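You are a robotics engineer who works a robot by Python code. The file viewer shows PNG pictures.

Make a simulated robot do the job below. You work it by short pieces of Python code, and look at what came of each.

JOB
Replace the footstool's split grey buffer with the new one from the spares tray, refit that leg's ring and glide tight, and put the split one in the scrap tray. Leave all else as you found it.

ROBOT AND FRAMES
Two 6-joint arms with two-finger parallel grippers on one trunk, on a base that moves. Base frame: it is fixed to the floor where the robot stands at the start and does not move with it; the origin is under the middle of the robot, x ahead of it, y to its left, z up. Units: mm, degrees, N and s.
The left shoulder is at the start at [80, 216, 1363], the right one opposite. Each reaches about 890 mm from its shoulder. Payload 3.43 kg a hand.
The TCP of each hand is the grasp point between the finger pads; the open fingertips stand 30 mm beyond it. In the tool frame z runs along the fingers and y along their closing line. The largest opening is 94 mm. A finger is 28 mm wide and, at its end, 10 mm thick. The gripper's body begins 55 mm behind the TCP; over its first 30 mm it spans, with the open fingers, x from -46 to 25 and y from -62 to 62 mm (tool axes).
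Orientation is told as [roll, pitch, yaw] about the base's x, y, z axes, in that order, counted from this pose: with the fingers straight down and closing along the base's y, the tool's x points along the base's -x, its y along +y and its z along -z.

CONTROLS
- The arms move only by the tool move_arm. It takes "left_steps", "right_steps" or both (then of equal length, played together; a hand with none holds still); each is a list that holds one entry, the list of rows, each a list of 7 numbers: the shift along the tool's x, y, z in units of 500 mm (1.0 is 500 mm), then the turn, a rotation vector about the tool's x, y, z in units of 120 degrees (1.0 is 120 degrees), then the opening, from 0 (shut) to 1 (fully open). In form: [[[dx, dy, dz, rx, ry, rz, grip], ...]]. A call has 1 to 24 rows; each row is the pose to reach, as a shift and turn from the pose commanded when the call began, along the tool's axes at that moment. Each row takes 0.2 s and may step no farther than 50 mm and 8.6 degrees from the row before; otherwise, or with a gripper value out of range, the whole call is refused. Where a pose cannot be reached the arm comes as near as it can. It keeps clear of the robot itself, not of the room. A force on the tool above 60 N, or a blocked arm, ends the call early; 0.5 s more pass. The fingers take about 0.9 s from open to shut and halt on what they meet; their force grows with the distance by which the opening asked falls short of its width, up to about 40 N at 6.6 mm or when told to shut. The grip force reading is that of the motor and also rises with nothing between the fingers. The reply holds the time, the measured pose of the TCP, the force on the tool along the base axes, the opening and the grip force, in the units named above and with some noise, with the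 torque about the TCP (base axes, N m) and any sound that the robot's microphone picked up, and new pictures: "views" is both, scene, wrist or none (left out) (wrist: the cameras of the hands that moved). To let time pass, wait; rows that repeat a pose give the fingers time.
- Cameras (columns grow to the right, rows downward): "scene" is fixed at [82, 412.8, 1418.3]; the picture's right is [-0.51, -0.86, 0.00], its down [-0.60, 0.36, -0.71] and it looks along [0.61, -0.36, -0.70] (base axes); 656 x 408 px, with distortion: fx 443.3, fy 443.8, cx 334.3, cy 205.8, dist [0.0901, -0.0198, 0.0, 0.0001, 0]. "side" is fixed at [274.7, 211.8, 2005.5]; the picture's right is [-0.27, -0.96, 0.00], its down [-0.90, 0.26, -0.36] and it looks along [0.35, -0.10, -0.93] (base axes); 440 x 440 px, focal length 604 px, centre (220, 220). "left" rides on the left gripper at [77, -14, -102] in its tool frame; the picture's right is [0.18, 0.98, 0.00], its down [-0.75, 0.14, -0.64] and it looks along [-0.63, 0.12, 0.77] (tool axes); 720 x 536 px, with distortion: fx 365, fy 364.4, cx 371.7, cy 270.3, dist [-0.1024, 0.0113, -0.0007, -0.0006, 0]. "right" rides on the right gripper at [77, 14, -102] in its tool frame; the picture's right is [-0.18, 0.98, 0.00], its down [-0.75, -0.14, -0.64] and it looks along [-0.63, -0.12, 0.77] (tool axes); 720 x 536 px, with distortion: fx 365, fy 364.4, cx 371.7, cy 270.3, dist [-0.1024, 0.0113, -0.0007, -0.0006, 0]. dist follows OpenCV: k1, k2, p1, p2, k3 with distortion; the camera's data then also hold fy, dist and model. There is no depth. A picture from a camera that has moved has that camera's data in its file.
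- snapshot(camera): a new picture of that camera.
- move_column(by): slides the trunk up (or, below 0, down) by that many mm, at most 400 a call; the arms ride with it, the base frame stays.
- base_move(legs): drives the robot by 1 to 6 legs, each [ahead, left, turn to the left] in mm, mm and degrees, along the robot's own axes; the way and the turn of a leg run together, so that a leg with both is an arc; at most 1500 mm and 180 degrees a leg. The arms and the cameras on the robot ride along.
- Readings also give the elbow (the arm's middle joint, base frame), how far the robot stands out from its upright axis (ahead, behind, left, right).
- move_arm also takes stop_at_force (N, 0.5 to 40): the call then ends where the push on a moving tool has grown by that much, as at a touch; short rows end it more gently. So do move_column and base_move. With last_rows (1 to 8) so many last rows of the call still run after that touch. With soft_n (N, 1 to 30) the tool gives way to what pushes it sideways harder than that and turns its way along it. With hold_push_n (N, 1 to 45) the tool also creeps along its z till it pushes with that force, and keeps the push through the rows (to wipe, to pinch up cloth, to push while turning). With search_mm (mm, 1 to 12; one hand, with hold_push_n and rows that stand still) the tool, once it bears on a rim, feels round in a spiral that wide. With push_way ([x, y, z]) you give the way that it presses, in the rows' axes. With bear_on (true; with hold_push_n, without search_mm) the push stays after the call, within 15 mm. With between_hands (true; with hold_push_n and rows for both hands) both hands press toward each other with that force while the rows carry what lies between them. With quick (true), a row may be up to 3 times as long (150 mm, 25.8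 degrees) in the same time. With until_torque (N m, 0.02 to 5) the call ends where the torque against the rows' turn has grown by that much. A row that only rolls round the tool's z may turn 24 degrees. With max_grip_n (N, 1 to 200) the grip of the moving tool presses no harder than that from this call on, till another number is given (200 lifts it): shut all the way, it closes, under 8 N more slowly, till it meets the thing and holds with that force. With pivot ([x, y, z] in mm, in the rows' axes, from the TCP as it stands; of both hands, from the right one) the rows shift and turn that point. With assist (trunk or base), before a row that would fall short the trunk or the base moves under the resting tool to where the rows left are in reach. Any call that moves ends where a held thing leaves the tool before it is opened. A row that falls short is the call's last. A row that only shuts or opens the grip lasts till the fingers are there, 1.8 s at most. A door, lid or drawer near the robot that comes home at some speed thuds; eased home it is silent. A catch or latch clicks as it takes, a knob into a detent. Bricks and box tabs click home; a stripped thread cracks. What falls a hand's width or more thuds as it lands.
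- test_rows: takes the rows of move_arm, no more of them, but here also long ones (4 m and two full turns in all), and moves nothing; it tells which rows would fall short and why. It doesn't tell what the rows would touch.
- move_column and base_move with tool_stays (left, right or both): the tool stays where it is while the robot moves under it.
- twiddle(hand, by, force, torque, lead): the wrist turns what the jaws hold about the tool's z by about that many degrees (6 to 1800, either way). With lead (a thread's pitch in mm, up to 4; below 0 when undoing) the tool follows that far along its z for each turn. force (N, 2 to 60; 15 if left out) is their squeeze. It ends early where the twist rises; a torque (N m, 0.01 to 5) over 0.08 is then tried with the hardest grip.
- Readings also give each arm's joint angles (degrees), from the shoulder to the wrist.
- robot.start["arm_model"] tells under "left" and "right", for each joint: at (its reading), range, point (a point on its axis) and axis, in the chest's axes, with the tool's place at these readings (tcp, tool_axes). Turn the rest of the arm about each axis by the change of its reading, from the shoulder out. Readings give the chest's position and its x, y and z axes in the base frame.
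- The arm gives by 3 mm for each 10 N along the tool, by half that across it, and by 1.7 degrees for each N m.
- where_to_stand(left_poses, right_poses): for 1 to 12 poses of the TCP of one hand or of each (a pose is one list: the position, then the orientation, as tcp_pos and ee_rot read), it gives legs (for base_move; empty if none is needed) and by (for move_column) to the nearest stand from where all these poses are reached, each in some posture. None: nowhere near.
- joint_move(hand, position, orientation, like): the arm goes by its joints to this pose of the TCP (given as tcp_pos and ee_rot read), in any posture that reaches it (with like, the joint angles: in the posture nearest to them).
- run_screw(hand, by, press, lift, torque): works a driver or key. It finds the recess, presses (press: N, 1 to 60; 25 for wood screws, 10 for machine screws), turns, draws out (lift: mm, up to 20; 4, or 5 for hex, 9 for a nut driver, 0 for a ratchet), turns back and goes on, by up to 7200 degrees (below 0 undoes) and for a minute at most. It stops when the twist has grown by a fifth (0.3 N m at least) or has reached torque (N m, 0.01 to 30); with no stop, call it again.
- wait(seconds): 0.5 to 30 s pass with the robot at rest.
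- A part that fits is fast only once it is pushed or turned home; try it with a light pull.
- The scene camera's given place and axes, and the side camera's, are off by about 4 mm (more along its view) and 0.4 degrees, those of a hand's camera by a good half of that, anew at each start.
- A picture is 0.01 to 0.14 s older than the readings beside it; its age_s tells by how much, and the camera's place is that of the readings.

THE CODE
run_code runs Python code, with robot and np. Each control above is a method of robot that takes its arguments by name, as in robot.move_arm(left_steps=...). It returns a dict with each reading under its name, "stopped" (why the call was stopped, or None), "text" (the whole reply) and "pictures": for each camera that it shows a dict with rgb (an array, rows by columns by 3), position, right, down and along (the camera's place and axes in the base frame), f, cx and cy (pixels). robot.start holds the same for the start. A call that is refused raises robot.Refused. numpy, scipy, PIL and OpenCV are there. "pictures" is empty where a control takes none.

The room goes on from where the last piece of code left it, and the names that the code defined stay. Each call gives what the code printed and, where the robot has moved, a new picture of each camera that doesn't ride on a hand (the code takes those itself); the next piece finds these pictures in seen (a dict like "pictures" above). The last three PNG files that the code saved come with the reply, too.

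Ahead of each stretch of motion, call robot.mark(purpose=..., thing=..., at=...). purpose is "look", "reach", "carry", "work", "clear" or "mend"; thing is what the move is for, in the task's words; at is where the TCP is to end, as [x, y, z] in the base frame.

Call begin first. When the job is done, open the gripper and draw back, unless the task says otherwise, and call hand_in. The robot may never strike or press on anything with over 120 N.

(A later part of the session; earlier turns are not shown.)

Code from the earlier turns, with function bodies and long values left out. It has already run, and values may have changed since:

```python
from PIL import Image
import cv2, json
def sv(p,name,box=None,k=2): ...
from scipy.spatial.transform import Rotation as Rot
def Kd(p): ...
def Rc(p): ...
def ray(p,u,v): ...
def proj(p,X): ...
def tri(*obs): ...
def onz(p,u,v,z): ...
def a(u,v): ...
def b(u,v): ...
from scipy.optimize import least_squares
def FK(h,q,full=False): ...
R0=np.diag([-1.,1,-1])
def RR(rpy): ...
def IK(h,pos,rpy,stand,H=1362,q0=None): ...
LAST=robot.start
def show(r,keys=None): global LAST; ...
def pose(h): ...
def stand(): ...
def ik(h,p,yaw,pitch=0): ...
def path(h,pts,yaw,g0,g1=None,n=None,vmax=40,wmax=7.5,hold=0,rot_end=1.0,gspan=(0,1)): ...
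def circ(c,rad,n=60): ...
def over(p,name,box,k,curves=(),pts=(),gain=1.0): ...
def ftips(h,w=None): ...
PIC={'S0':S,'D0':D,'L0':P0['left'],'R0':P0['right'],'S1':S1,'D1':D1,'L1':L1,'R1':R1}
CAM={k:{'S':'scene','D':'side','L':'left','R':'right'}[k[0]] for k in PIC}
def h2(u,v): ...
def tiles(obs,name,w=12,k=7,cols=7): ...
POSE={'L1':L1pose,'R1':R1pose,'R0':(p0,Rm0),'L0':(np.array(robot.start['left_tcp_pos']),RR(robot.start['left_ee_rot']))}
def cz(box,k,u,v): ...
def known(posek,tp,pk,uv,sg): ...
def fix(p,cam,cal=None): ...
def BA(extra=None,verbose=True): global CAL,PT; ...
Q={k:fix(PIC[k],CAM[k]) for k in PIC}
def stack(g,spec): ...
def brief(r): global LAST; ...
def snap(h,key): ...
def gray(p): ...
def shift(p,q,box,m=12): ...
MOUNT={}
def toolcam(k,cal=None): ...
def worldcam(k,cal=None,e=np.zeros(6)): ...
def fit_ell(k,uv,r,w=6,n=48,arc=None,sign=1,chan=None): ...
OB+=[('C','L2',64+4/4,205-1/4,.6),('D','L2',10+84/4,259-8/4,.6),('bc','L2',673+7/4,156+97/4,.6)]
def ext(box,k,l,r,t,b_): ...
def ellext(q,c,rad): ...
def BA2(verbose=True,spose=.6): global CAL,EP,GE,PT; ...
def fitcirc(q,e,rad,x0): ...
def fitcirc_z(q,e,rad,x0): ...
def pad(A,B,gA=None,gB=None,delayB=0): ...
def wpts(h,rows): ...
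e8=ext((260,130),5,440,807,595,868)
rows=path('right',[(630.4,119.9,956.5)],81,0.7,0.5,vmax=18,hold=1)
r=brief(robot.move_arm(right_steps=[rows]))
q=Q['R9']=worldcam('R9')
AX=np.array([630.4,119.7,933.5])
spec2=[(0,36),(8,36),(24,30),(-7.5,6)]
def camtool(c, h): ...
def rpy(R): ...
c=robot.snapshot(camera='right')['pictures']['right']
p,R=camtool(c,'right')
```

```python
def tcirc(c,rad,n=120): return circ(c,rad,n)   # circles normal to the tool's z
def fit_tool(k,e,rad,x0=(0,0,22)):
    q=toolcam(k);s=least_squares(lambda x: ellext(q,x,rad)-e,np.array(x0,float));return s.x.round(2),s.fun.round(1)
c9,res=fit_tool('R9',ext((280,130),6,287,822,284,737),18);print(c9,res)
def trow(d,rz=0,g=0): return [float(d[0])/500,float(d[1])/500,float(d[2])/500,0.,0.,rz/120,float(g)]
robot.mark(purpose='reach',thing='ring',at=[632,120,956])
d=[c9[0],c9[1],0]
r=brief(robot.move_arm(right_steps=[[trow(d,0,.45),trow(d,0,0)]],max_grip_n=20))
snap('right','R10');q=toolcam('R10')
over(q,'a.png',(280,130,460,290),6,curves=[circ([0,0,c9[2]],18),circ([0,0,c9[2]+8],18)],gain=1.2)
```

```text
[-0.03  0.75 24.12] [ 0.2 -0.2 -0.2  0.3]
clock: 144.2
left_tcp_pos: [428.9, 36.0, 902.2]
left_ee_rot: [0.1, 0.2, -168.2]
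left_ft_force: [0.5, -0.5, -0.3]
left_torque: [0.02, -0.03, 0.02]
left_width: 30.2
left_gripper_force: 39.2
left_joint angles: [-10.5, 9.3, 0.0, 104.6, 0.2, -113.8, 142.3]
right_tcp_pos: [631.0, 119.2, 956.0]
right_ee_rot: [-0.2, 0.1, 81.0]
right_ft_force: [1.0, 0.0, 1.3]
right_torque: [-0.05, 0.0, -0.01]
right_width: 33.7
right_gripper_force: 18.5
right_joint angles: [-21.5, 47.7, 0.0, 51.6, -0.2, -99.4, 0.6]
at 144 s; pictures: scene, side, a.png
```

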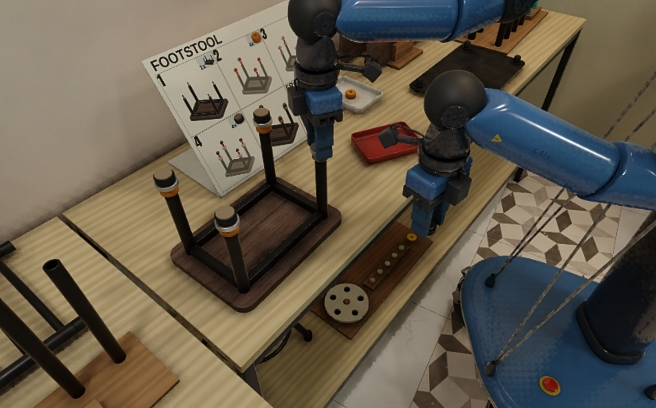

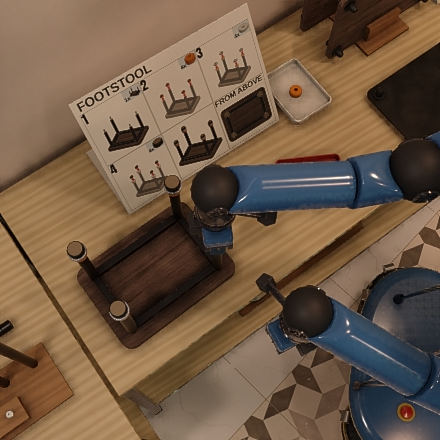

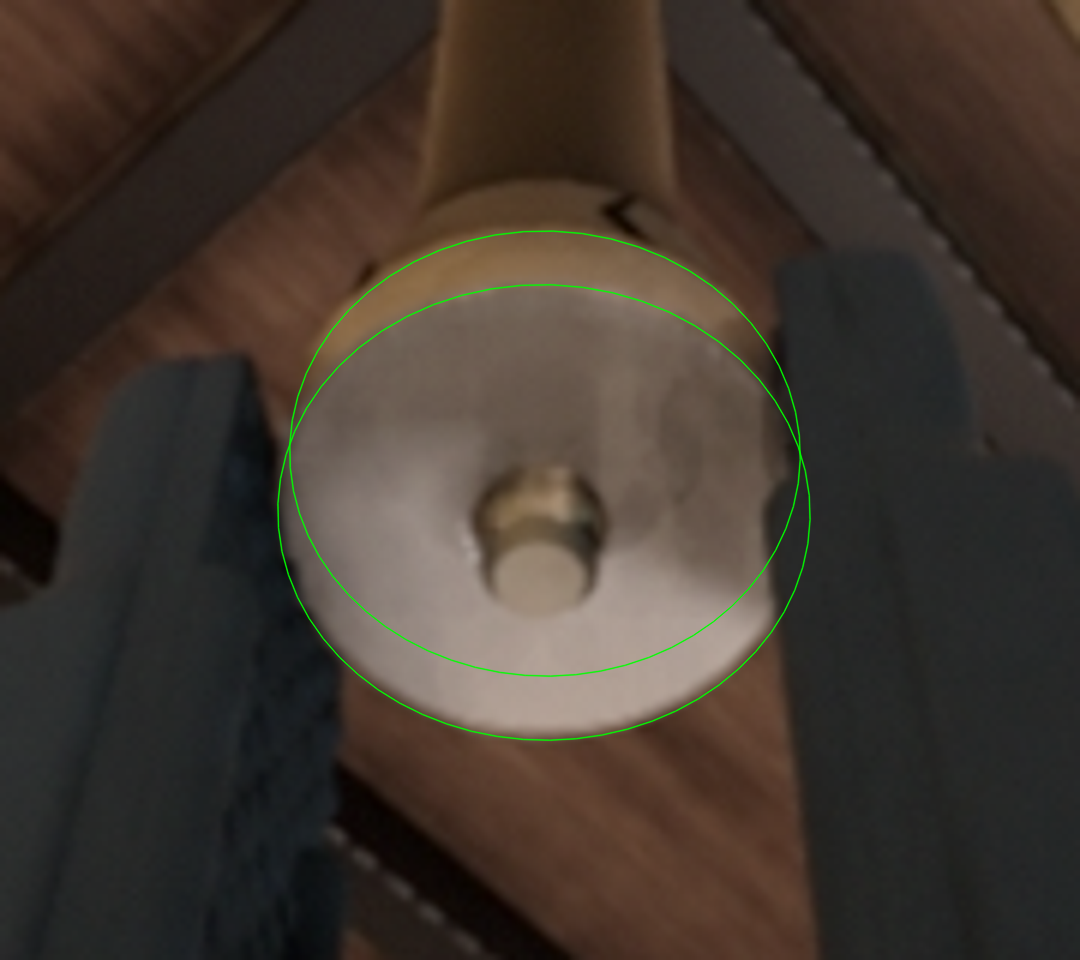

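```python
CMD={'right':[np.array([631.8,120.7,955.7]),RR([-.1,.05,81])],'left':[np.array([428.5,35.8,901.5]),RR([.05,.2,-168.2])]}
def pose(h): return CMD[h][0].copy(),CMD[h][1].copy()
HIST={'left':[],'right':[]}
def go(left=None,right=None,quiet=False,**kw):
    args={}
    if left is not None: args['left_steps']=[left]
    if right is not None: args['right_steps']=[right]
    r=robot.move_arm(**args,**kw)
    global LAST; LAST={**LAST,**{k:v for k,v in r.items() if k!='pictures'}}
    for h,rows in(('left',left),('right',right)):
        if rows is None: continue
        p,R=CMD[h];x=np.array(rows[-1])
        if r['stopped'] or kw.get('hold_push_n') or kw.get('soft_n'):
            CMD[h]=[np.array(r[h+'_tcp_pos']),RR(r[h+'_ee_rot'])]
        else: CMD[h]=[p+R@x[:3]*500,R@Rot.from_rotvec(np.radians(x[3:6]*120)).as_matrix()]
        print(h,'cmd',CMD[h][0].round(1),rpy(CMD[h][1]))
    skip=['elbow','stands out','chest','trunk travel','robot x','joints allow']+[h+'_' for h,rows in(('left',left),('right',right)) if rows is None]
    print('\n'.join(l for l in r['text'].split('\n') if not any(s in l for s in skip)));return r
def hsnap(h,key):
    snap(h,key);Q[key]=worldcam(key);return Q[key]
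def ok(left=None,right=None):
    args={}
    if left is not None: args['left_steps']=[left]
    if right is not None: args['right_steps']=[right]
    t=robot.test_rows(**args)['text']
    if 'every row' not in t: print(t)
    return 'every row' in t
def lift_first(h,up,rows_fn):
    """rows: straight up by `up`, then a path that starts from there"""
    p,R=pose(h);CMD[h][0]=p+[0,0,up[-1]]
    try: rest=rows_fn()
    finally: CMD[h][0]=p
    o=R.T@np.array([0,0,1.])/500;g=rest[0][6] if False else None
    return [[*(o*u),0,0,0,rest[0][6]] for u in up]+[[*(np.array(x[:3])+o*up[-1]),*x[3:]] for x in rest]
def fl(rows): return [[float(v) for v in x] for x in rows]
STUD_R=np.array([631.8,120.7])
for o in [(b(815,712)),(b(792,562)),(b(1010,541)),(b(1035,690))]: print('red',onz(Q['D0'],o[1],o[2],757))
for o in [b(645,935),b(470,705)]: print('stool',onz(Q['D0'],o[1],o[2],757))
rows=fl(lift_first('right',[5,14,24],lambda:path('right',[(650,75,975),(678,18,900),(690,-5,830),(690,-5,782)],80,0,vmax=42)))
print(wpts('right',rows).round(0))
if ok(right=rows):
    robot.mark(purpose='carry',thing='ring (set aside on the bench)',at=[690,-5,771])
    r=go(right=rows)
    q=hsnap('right','R11');over(q,'a.png',(0,0,720,400),2,gain=1.2)
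```

```text
red [731.9 -60.2 757. ]
red [837.2 -78.2 757. ]
red [ 812.9 -220.9  757. ]
red [ 708.2 -200.5  757. ]
stool [619.3  85.4 757. ]
stool [796.2 150.5 757. ]
[[632. 121. 961.]
 [632. 121. 970.]
 [632. 121. 980.]
 [638. 104. 979.]
 [652.  70. 974.]
 [664.  45. 950.]
 [673.  28. 920.]
 [681.  12. 888.]
 [688.  -1. 855.]
 [690.  -5. 819.]
 [690.  -5. 794.]
 [690.  -5. 782.]]
right cmd [690.  -5. 782.] [ 0.  0. 80.]
clock: 147.0
right_tcp_pos: [691.5, -4.4, 781.2]
right_ee_rot: [0.0, 0.1, 80.0]
right_ft_force: [0.5, 0.1, 1.0]
right_torque: [-0.01, -0.03, 0.03]
right_width: 33.7
right_gripper_force: 18.8
right_joint angles: [-12.8, 25.7, 0.0, 59.0, 0.0, -84.6, -7.1]
at 147 s; pictures: scene, side, a.png
```

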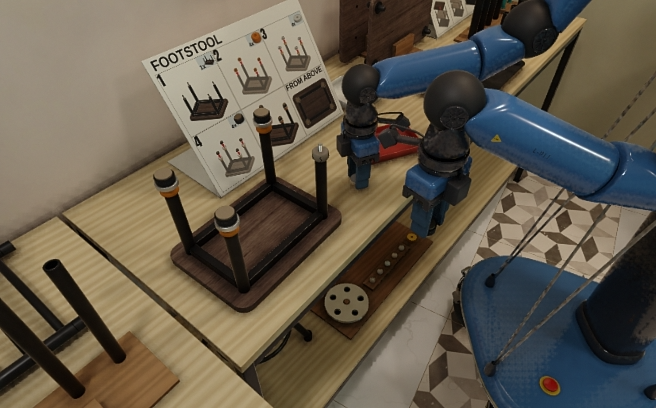

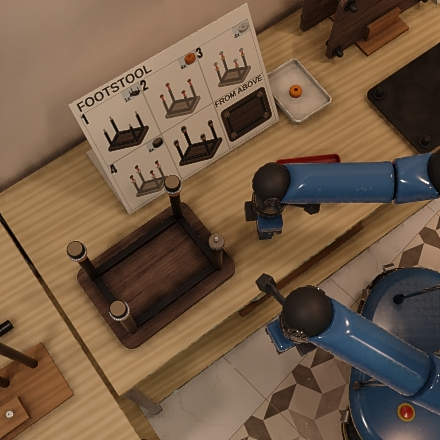

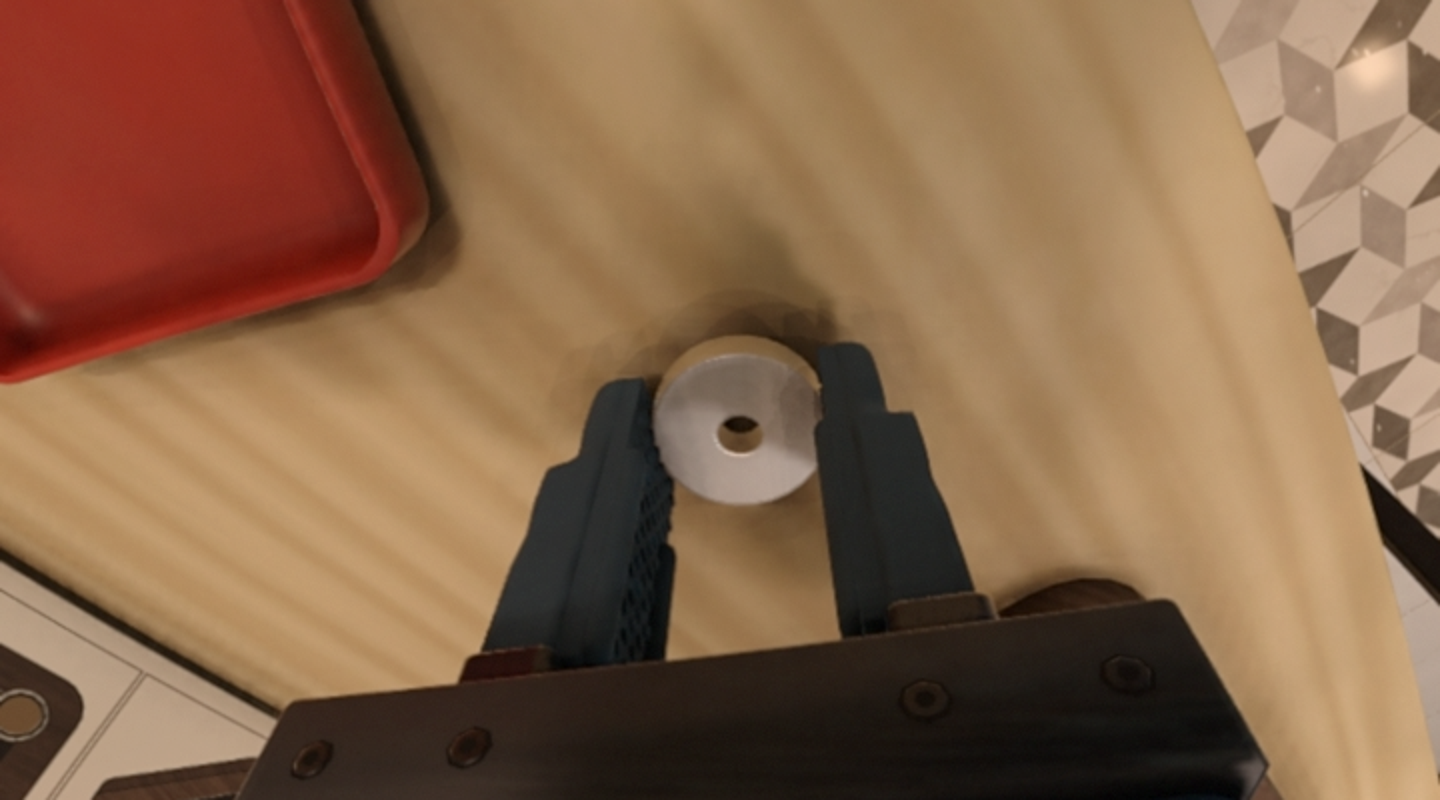

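```python
keep=pose('right')
r=go(right=[trow([0,0,z],0,0) for z in (4,7,9,11,13,15,17,19)],stop_at_force=3)
p,R=camtool(robot.snapshot(camera='right')['pictures']['right'],'right');print(p.round(1))
```

```text
right cmd [690.3  -3.6 770.1] [ 0.  0. 80.]
clock: 148.7
right_tcp_pos: [690.3, -3.6, 770.1]
right_ee_rot: [0.0, 0.0, 80.0]
right_ft_force: [-0.3, 0.3, -0.2]
right_torque: [-0.02, -0.01, -0.01]
right_width: 33.7
right_gripper_force: 18.3
right_joint angles: [-12.8, 26.3, 0.0, 56.1, 0.0, -82.3, -7.1]
stopped in row 6 (right hand): the force on the tool changed by as much as was asked; the commanded pose now lies on the row's line, as far along as the tool got
[689.7  -3.1 768.3]
at 149 s; pictures: scene, side
```

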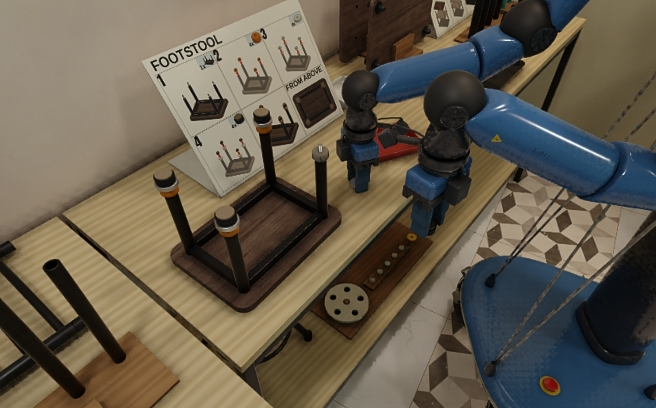

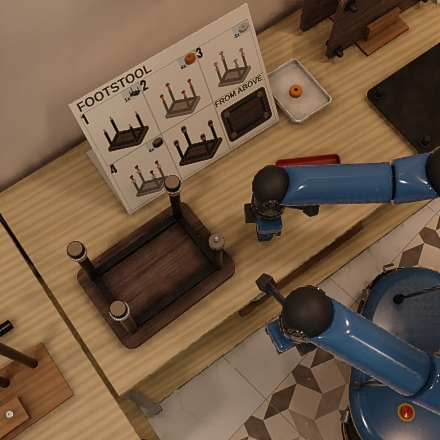

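```python
CMD['right']=[np.array([690,-5,769.4]),keep[1]];RING_P=pose('right')
robot.mark(purpose='clear',thing='ring',at=[690,-5,769])
go(right=[trow([0,0,0],0,.55)])
q=hsnap('right','R12')
rows=path('right',[(689,-4,800),(668,22,895),(632,90,953),(631.8,120.7,940)],81,.55,vmax=42,hold=1)
print(wpts('right',rows).round(0))
if ok(right=rows):
    robot.mark(purpose='reach',thing='split grey buffer',at=[631.8,120.7,940])
    r=go(right=rows)
    hsnap('right','R13');over(toolcam('R13'),'a.png',(280,130,460,290),6,curves=[circ([0,0,16.4],15),circ([0,0,32.4],15),circ([0,0,.5],3)],gain=1.3)
```

```text
right cmd [690.   -5.  769.4] [ 0.  0. 80.]
clock: 149.3
right_tcp_pos: [689.5, -4.4, 770.0]
right_ee_rot: [0.0, 0.1, 80.0]
right_ft_force: [-0.6, 0.0, 0.1]
right_mean force: [-0.07, 0.02, 0.85]
right_torque: [0.03, 0.03, -0.02]
right_width: 51.7
right_gripper_force: 0.1
right_joint angles: [-12.8, 26.1, 0.0, 56.3, 0.0, -82.4, -7.1]
[[689.  -4. 790.]
 [685.  -0. 830.]
 [677.  11. 869.]
 [664.  27. 904.]
 [647.  51. 933.]
 [633.  83. 952.]
 [632. 109. 947.]
 [632. 121. 940.]
 [632. 121. 940.]]
right cmd [631.8 120.7 940. ] [ 0.  0. 81.]
clock: 151.5
right_tcp_pos: [632.3, 120.8, 942.6]
right_ee_rot: [0.2, -0.1, 80.9]
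right_ft_force: [-0.7, 0.2, 0.3]
right_torque: [0.01, -0.01, 0.0]
right_width: 51.7
right_gripper_force: 0.1
right_joint angles: [-21.4, 47.5, 0.0, 49.6, 0.2, -97.0, 0.6]
at 152 s; pictures: scene, side, a.png
```

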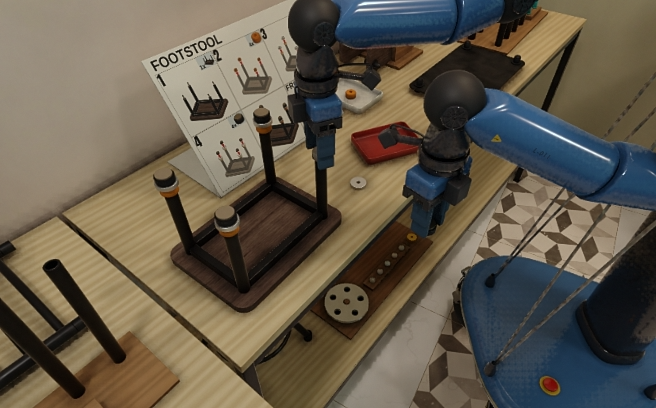

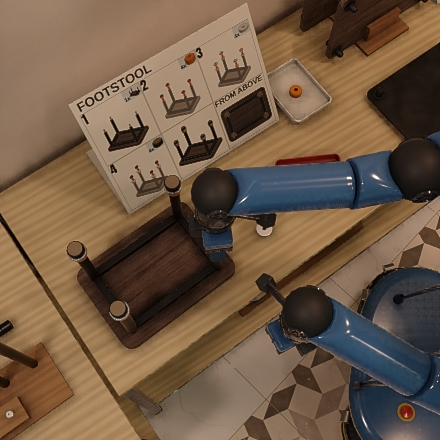

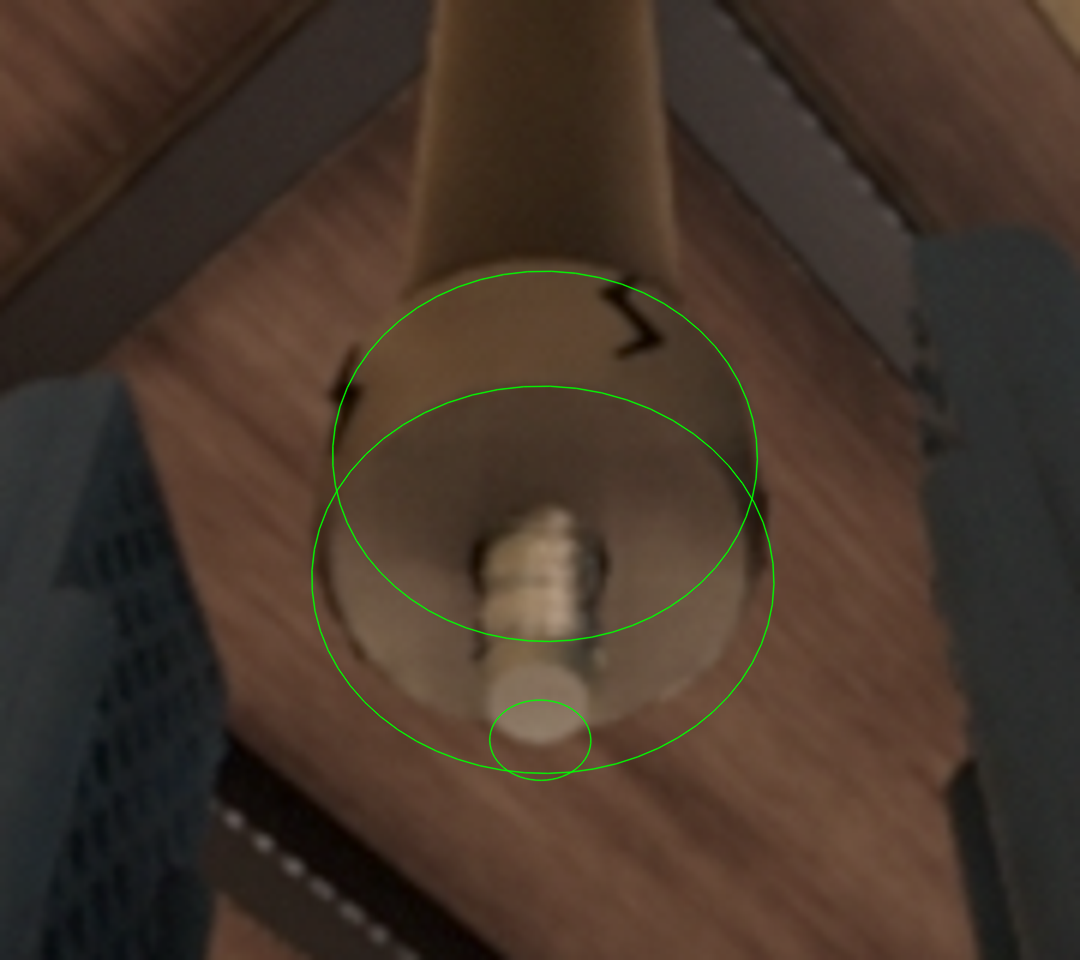

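```python
def apex(k,u0,v0,w=6,h=10):
    G=cv2.GaussianBlur(gray(PIC[k]),(0,0),.8)[v0-h:v0+h,u0-w:u0+w+1].mean(1);d=np.diff(G);j=d.argmin()
    return v0-h+j+.5+.5*(d[j-1]-d[j+1])/(d[j-1]-2*d[j]+d[j+1])
ims=[over(toolcam(k),None,(330,40,410,270),5,gain=1.7) for k in ['R9','R10','R13']]
Image.fromarray(np.hstack(ims)).save('a.png')
p,R=camtool(PIC['R13'],'right');print(p.round(1))
```

```text
[632.  120.2 942.1]
at 152 s; pictures: a.png
```

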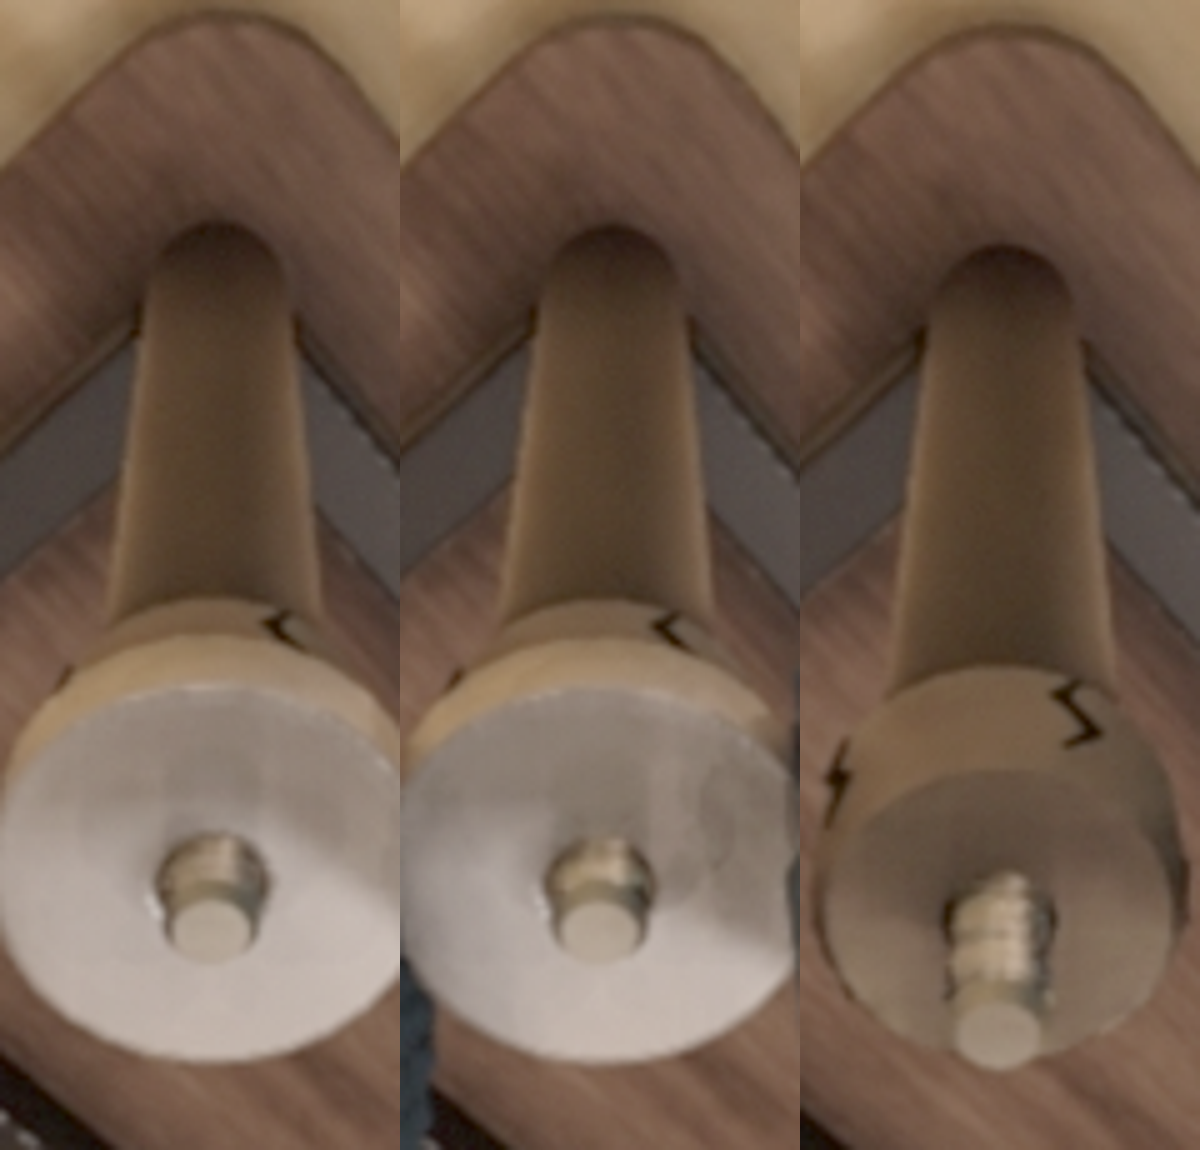

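```python
TC=toolcam('R10')
def onzt(u,v,z):
    o,w=ray(TC,u,v);return o+w*(z-o[2])/w[2]
tip10=cz((330,40),5,599-400,929);foot10=cz((330,40),5,612-400,225)
tip13=cz((330,40),5,997-800,1034);foot13=cz((330,40),5,1003-800,244)
for zt in(15,16,17,18): print(zt,onzt(*tip10,zt).round(2))
TIP=onzt(*tip10,16.3);FOOT=onzt(*foot10,955.7-757);print(TIP,FOOT)
def locate(tip,foot):
    s=least_squares(lambda d: np.r_[proj(TC,TIP+d)[0]-tip,proj(TC,FOOT+d)[0]-foot],np.zeros(3));return s.x.round(2),s.fun.round(2)
print(locate(tip13,foot13))
```

```text
15 [ 2.22  0.2  15.  ]
16 [ 1.58  0.07 16.  ]
17 [ 0.94 -0.06 17.  ]
18 [ 0.3  -0.19 18.  ]
[ 1.39034448  0.03506656 16.3       ] [ 12.00142579   2.08591183 198.7       ]
(array([  0.51,  -0.14, -14.36]), array([-0.67, -0.01,  1.4 ,  0.03]))
at 152 s; pictures: none, as the robot has not moved
```

```python
CMD['right'][0][2]=941.5
robot.mark(purpose='reach',thing='split grey buffer',at=[631.8,120.7,941.5])
go(right=[trow([0,0,0],0,0)],max_grip_n=20)
hsnap('right','R14')
robot.mark(purpose='work',thing='split grey buffer (off the stud)',at=[631.8,120.7,982])
r=go(right=[trow([0,0,-z],0,0) for z in (3,9,18,29,40)])
hsnap('right','R15')
Image.fromarray(np.hstack([over(TCk,None,(300,40,440,290),4.5,gain=1.6) for TCk in (toolcam('R14'),toolcam('R15'))])).save('a.png')
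```

```text
right cmd [631.8 120.7 941.5] [ 0.  0. 81.]
clock: 153.5
right_tcp_pos: [632.4, 120.5, 942.6]
right_ee_rot: [0.2, -0.1, 80.9]
right_ft_force: [0.7, 0.0, -0.1]
right_mean force: [0.02, 0.14, 0.05]
right_torque: [-0.01, 0.04, 0.02]
right_width: 27.9
right_gripper_force: 19.1
right_joint angles: [-21.3, 47.4, 0.0, 49.8, 0.2, -97.1, 0.6]
right cmd [631.8 120.7 981.5] [ 0.  0. 81.]
clock: 154.9
right_tcp_pos: [632.2, 121.0, 981.6]
right_ee_rot: [0.2, -0.1, 80.9]
right_ft_force: [0.1, 0.8, -0.1]
right_torque: [-0.02, 0.01, 0.0]
right_width: 27.9
right_gripper_force: 19.4
right_joint angles: [-21.3, 48.0, 0.0, 55.6, 0.2, -103.5, 0.6]
at 155 s; pictures: scene, side, a.png
```

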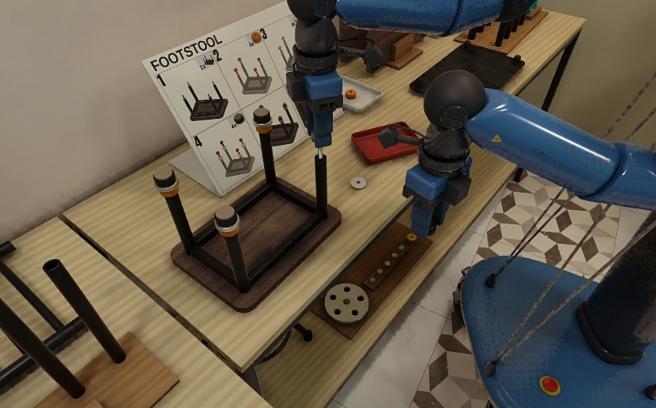

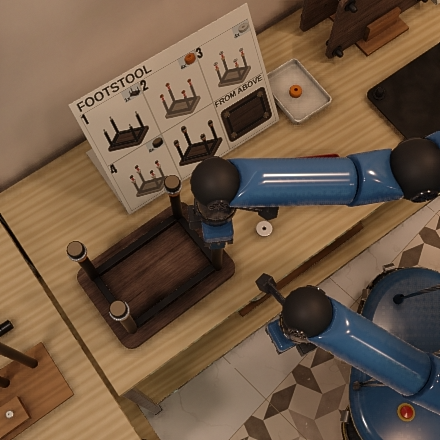

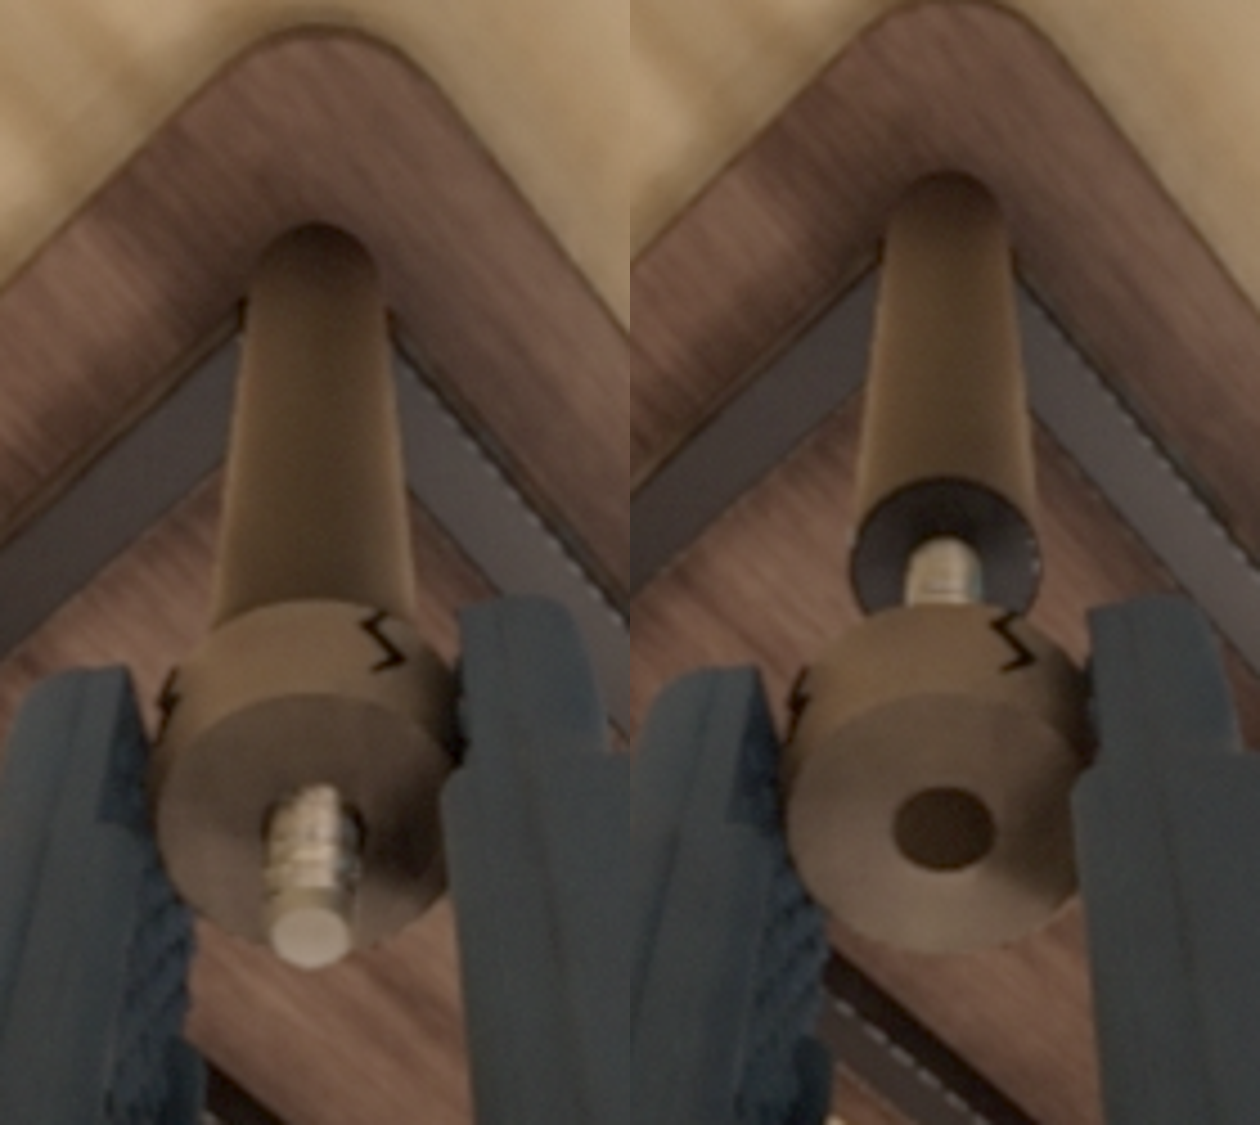

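```python
rows=path('right',[(652,80,978),(725,-55,890),(770,-133,820),(773,-138,785)],85,0,vmax=44)
if ok(right=rows):
    robot.mark(purpose='carry',thing='split grey buffer (into the scrap tray)',at=[773,-138,775])
    r=go(right=rows)
    q=hsnap('right','R16');over(q,'a.png',(0,0,720,400),2,gain=1.2)
    keep=pose('right')
    r=go(right=[trow([0,0,z],0,0) for z in (4,7,9,11,13,15,17,19)],stop_at_force=3)
    p,R=camtool(robot.snapshot(camera='right')['pictures']['right'],'right');print(p.round(1))
```

```text
right cmd [ 773. -138.  785.] [ 0.  0. 85.]
clock: 157.6
right_tcp_pos: [773.5, -136.1, 783.7]
right_ee_rot: [0.0, 0.1, 84.8]
right_ft_force: [0.6, -0.9, 0.1]
right_torque: [0.03, 0.01, -0.01]
right_width: 27.9
right_gripper_force: 19.2
right_joint angles: [3.6, 10.0, 0.0, 82.5, -0.1, -92.6, -28.3]
right cmd [ 774.  -136.4  777.2] [-0.   0.1 84.9]
clock: 158.9
right_tcp_pos: [774.0, -136.4, 777.2]
right_ee_rot: [0.0, 0.1, 84.9]
right_ft_force: [-0.2, -1.1, 0.5]
right_torque: [0.01, -0.02, 0.02]
right_width: 27.9
right_gripper_force: 18.8
right_joint angles: [3.7, 10.1, 0.0, 80.9, -0.1, -91.1, -28.3]
stopped in row 4 (right hand): the force on the tool changed by as much as was asked; the commanded pose now lies on the row's line, as far along as the tool got
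[ 773.5 -135.6  776.4]
at 159 s; pictures: scene, side, a.png
```

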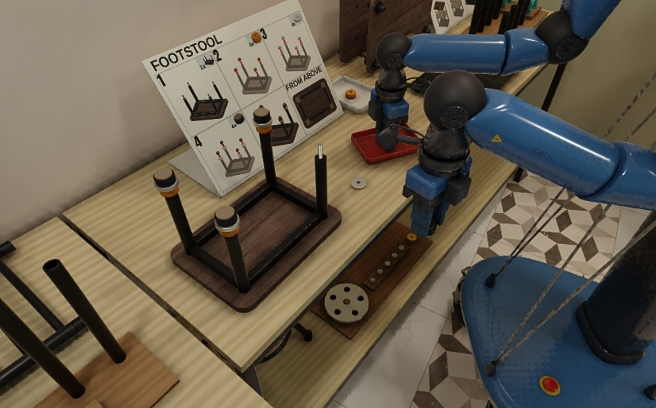

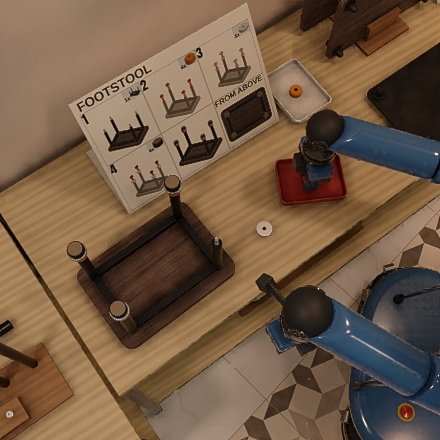

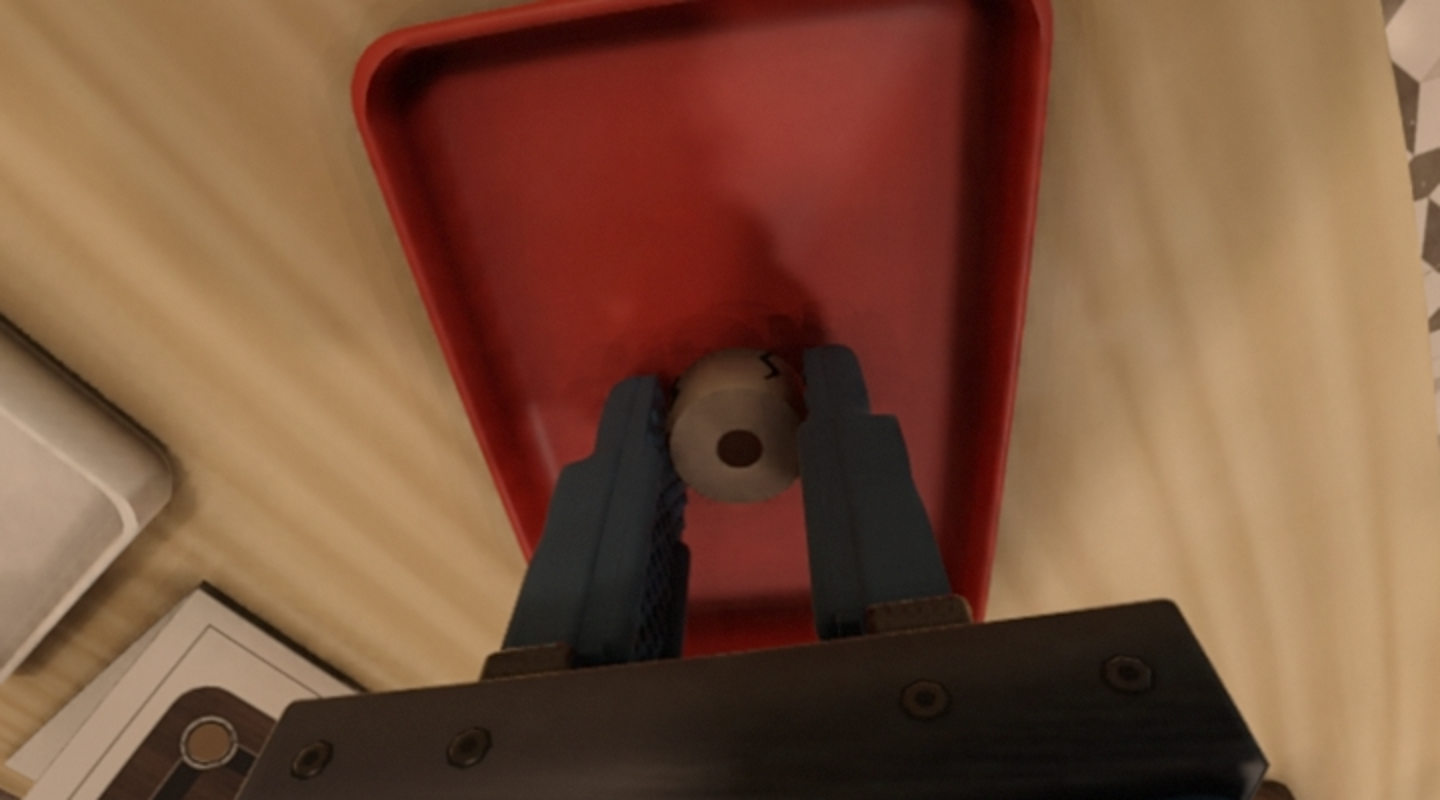

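```python
CMD['right']=[np.array([773,-138,777.2]),keep[1]]
print(onz(Q['R1'],*[o for o in OB if o[:2]==('sp','R1')][0][2:4],757.5),onz(Q['D0'],328,56,740),ik('right',(1004.5,-180.6,774),88))
robot.mark(purpose='clear',thing='split grey buffer',at=[773,-138,777])
go(right=[trow([0,0,0],0,.52)])
rows=path('right',[(776,-139,800),(830,-158,828),(940,-182,828),(1002,-182,808)],88,.52,vmax=44,hold=1)
print(wpts('right',rows).round(0))
if ok(right=rows):
    robot.mark(purpose='reach',thing='new buffer in the spares tray',at=[1004,-181,776])
    r=go(right=rows)
    q=hsnap('right','R17');over(q,'a.png',(0,0,720,400),2,gain=1.2)
    over(q,'b.png',(300,110,440,250),7,gain=1.2)
```

```text
[1004.6 -181.1  757.5] [1084.4 -294.6  740. ] (array([ 27.,  40.,   0.,  33.,  -0., -73., -55.]), 0.4)
right cmd [ 773.  -138.   777.2] [ 0.  0. 85.]
clock: 159.6
right_tcp_pos: [774.1, -136.2, 776.7]
right_ee_rot: [0.0, 0.1, 84.9]
right_ft_force: [0.6, 0.1, -0.6]
right_mean force: [0.22, 0.05, 0.24]
right_torque: [-0.03, 0.02, -0.01]
right_width: 49.1
right_gripper_force: 0.1
right_joint angles: [3.7, 10.1, 0.0, 80.8, -0.1, -91.0, -28.3]
[[ 775. -139.  798.]
 [ 805. -150.  822.]
 [ 843. -162.  828.]
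 [ 883. -173.  828.]
 [ 923. -181.  828.]
 [ 964. -182.  824.]
 [ 989. -182.  814.]
 [1002. -182.  808.]
 [1002. -182.  808.]]
right cmd [1002. -182.  808.] [ 0.  0. 88.]
clock: 161.7
right_tcp_pos: [1001.9, -179.3, 807.5]
right_ee_rot: [0.0, 0.2, 87.7]
right_ft_force: [-0.4, 0.1, -0.6]
right_torque: [0.0, 0.01, 0.03]
right_width: 49.1
right_gripper_force: 0.1
right_joint angles: [26.5, 35.7, 0.0, 46.8, 0.0, -82.6, -54.2]
at 162 s; pictures: scene, side, a.png, b.png
```

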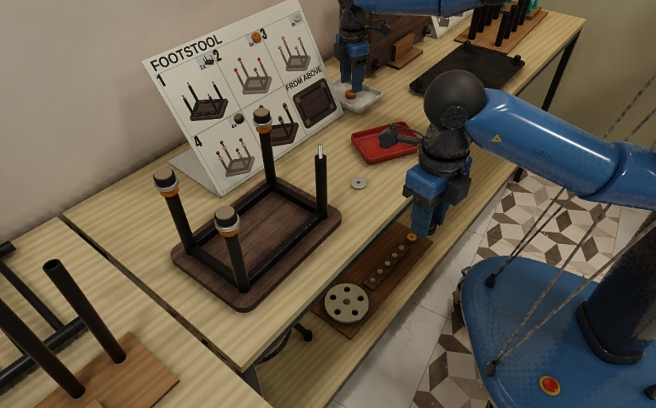

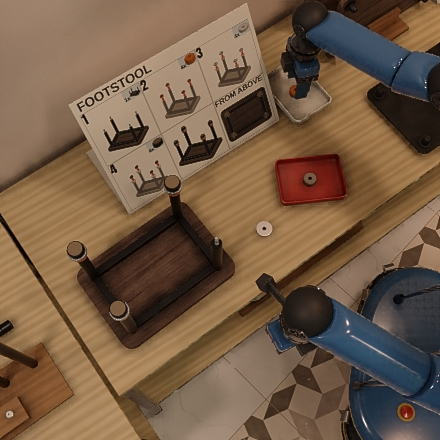

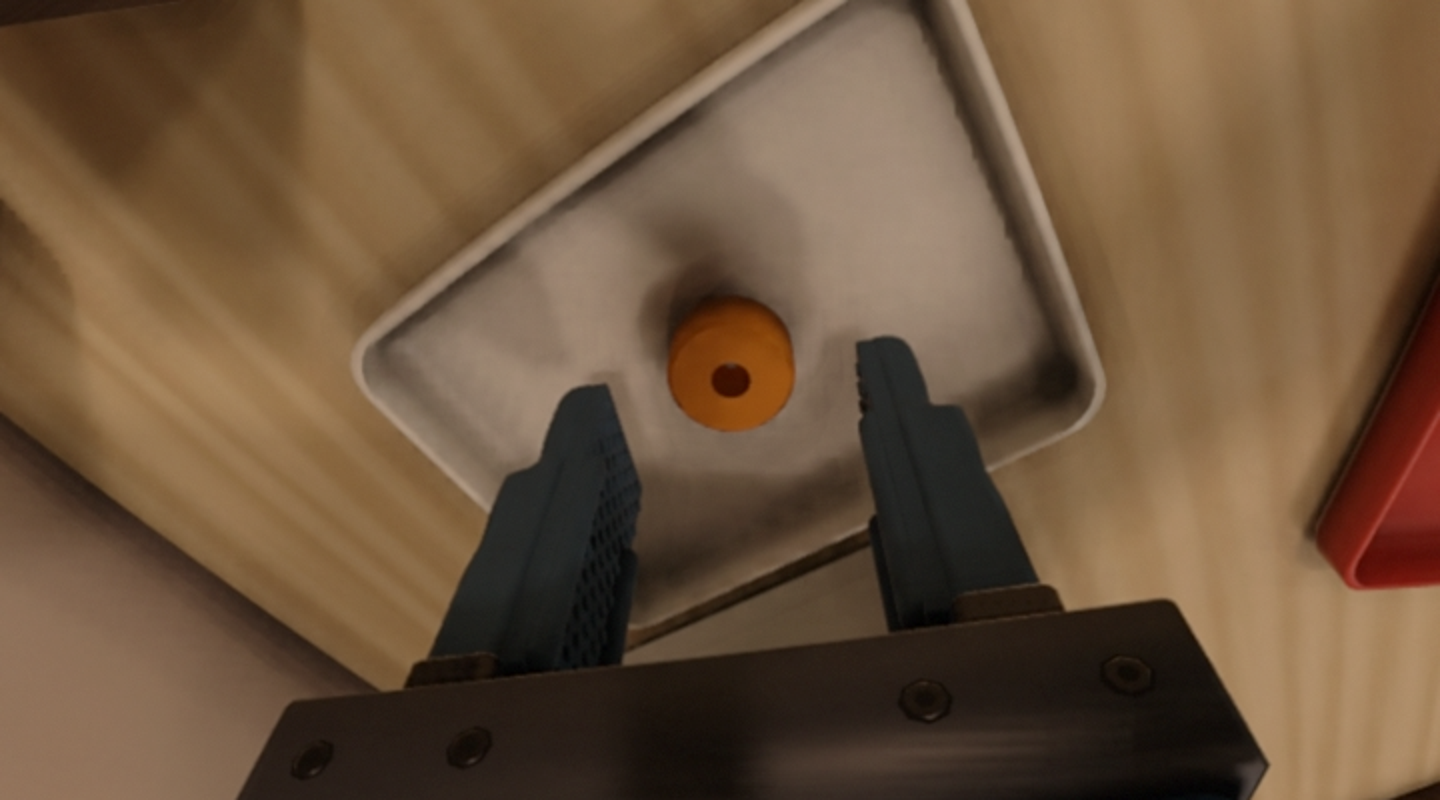

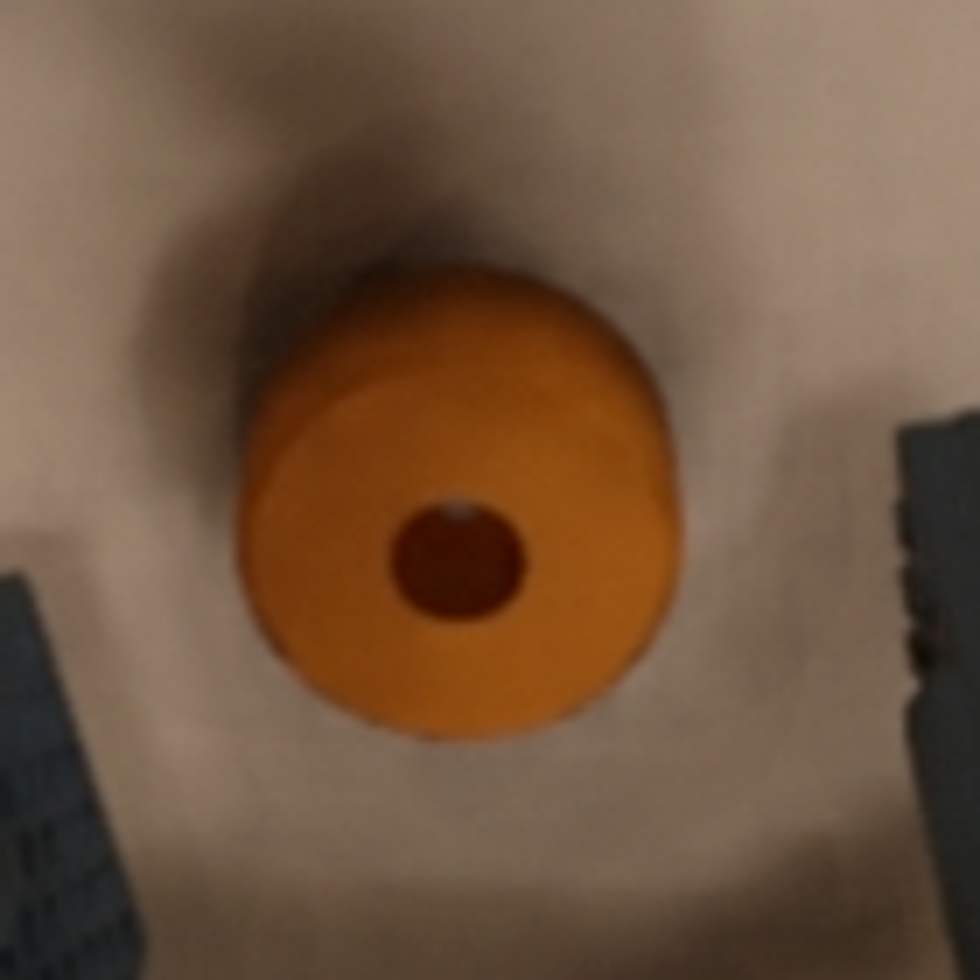

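```python
href=cz((300,40),4.5,944-630,829);hnow=cz((300,110),7,459,561)
for zr in (18.5,19.5,20.5):
    A=onzt(*href,zr);B=onzt(*hnow,zr+30.8);print(A.round(2),B.round(2),(B-A).round(2))
print(np.linalg.norm(onzt(*cz((300,40),4.5,893-630,829),19.5)-onzt(*cz((300,40),4.5,996-630,829),19.5)),np.linalg.norm(onzt(*cz((300,110),7,391,561),50.3)-onzt(*cz((300,110),7,527,561),50.3)))
print(np.linalg.norm(onzt(*cz((300,110),7,238,535),52.3)-onzt(*cz((300,110),7,683,535),52.3)))
```

```text
[ 0.71 -0.12 18.5 ] [-0.05 -2.59 49.3 ] [-0.76 -2.47 30.8 ]
[ 0.07 -0.25 19.5 ] [-0.56 -2.71 50.3 ] [-0.64 -2.46 30.8 ]
[-0.56 -0.38 20.5 ] [-1.07 -2.83 51.3 ] [-0.51 -2.45 30.8 ]
9.073951151847643 9.025158814068531
29.72969052918318
at 162 s; pictures: none, as the robot has not moved
```

```python
d=np.array([-.6,-2.5,31.3])
rows=[trow([d[0]*.6,d[1]*.6,9],0,.5),trow([d[0],d[1],21],0,.47),trow([d[0],d[1],28.5],0,.44),trow(d,0,.42),trow(d,0,0)]
if ok(right=rows):
    r=go(right=rows,max_grip_n=20)
    hsnap('right','R18')
    Image.fromarray(np.hstack([over(TCk,None,(300,140,440,290),4.5,gain=1.6) for TCk in (toolcam('R15'),toolcam('R18'))])).save('a.png')
```

```text
right cmd [1004.5 -181.5  776.7] [ 0.  0. 88.]
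clock: 164.0
right_tcp_pos: [1004.5, -180.5, 776.3]
right_ee_rot: [-0.2, -0.2, 88.2]
right_ft_force: [-0.3, -0.8, 1.4]
right_torque: [-0.01, 0.01, 0.02]
right_width: 27.9
right_gripper_force: 18.6
right_joint angles: [26.8, 39.7, 0.0, 33.6, 0.1, -73.1, -54.9]
at 164 s; pictures: scene, side, a.png
```

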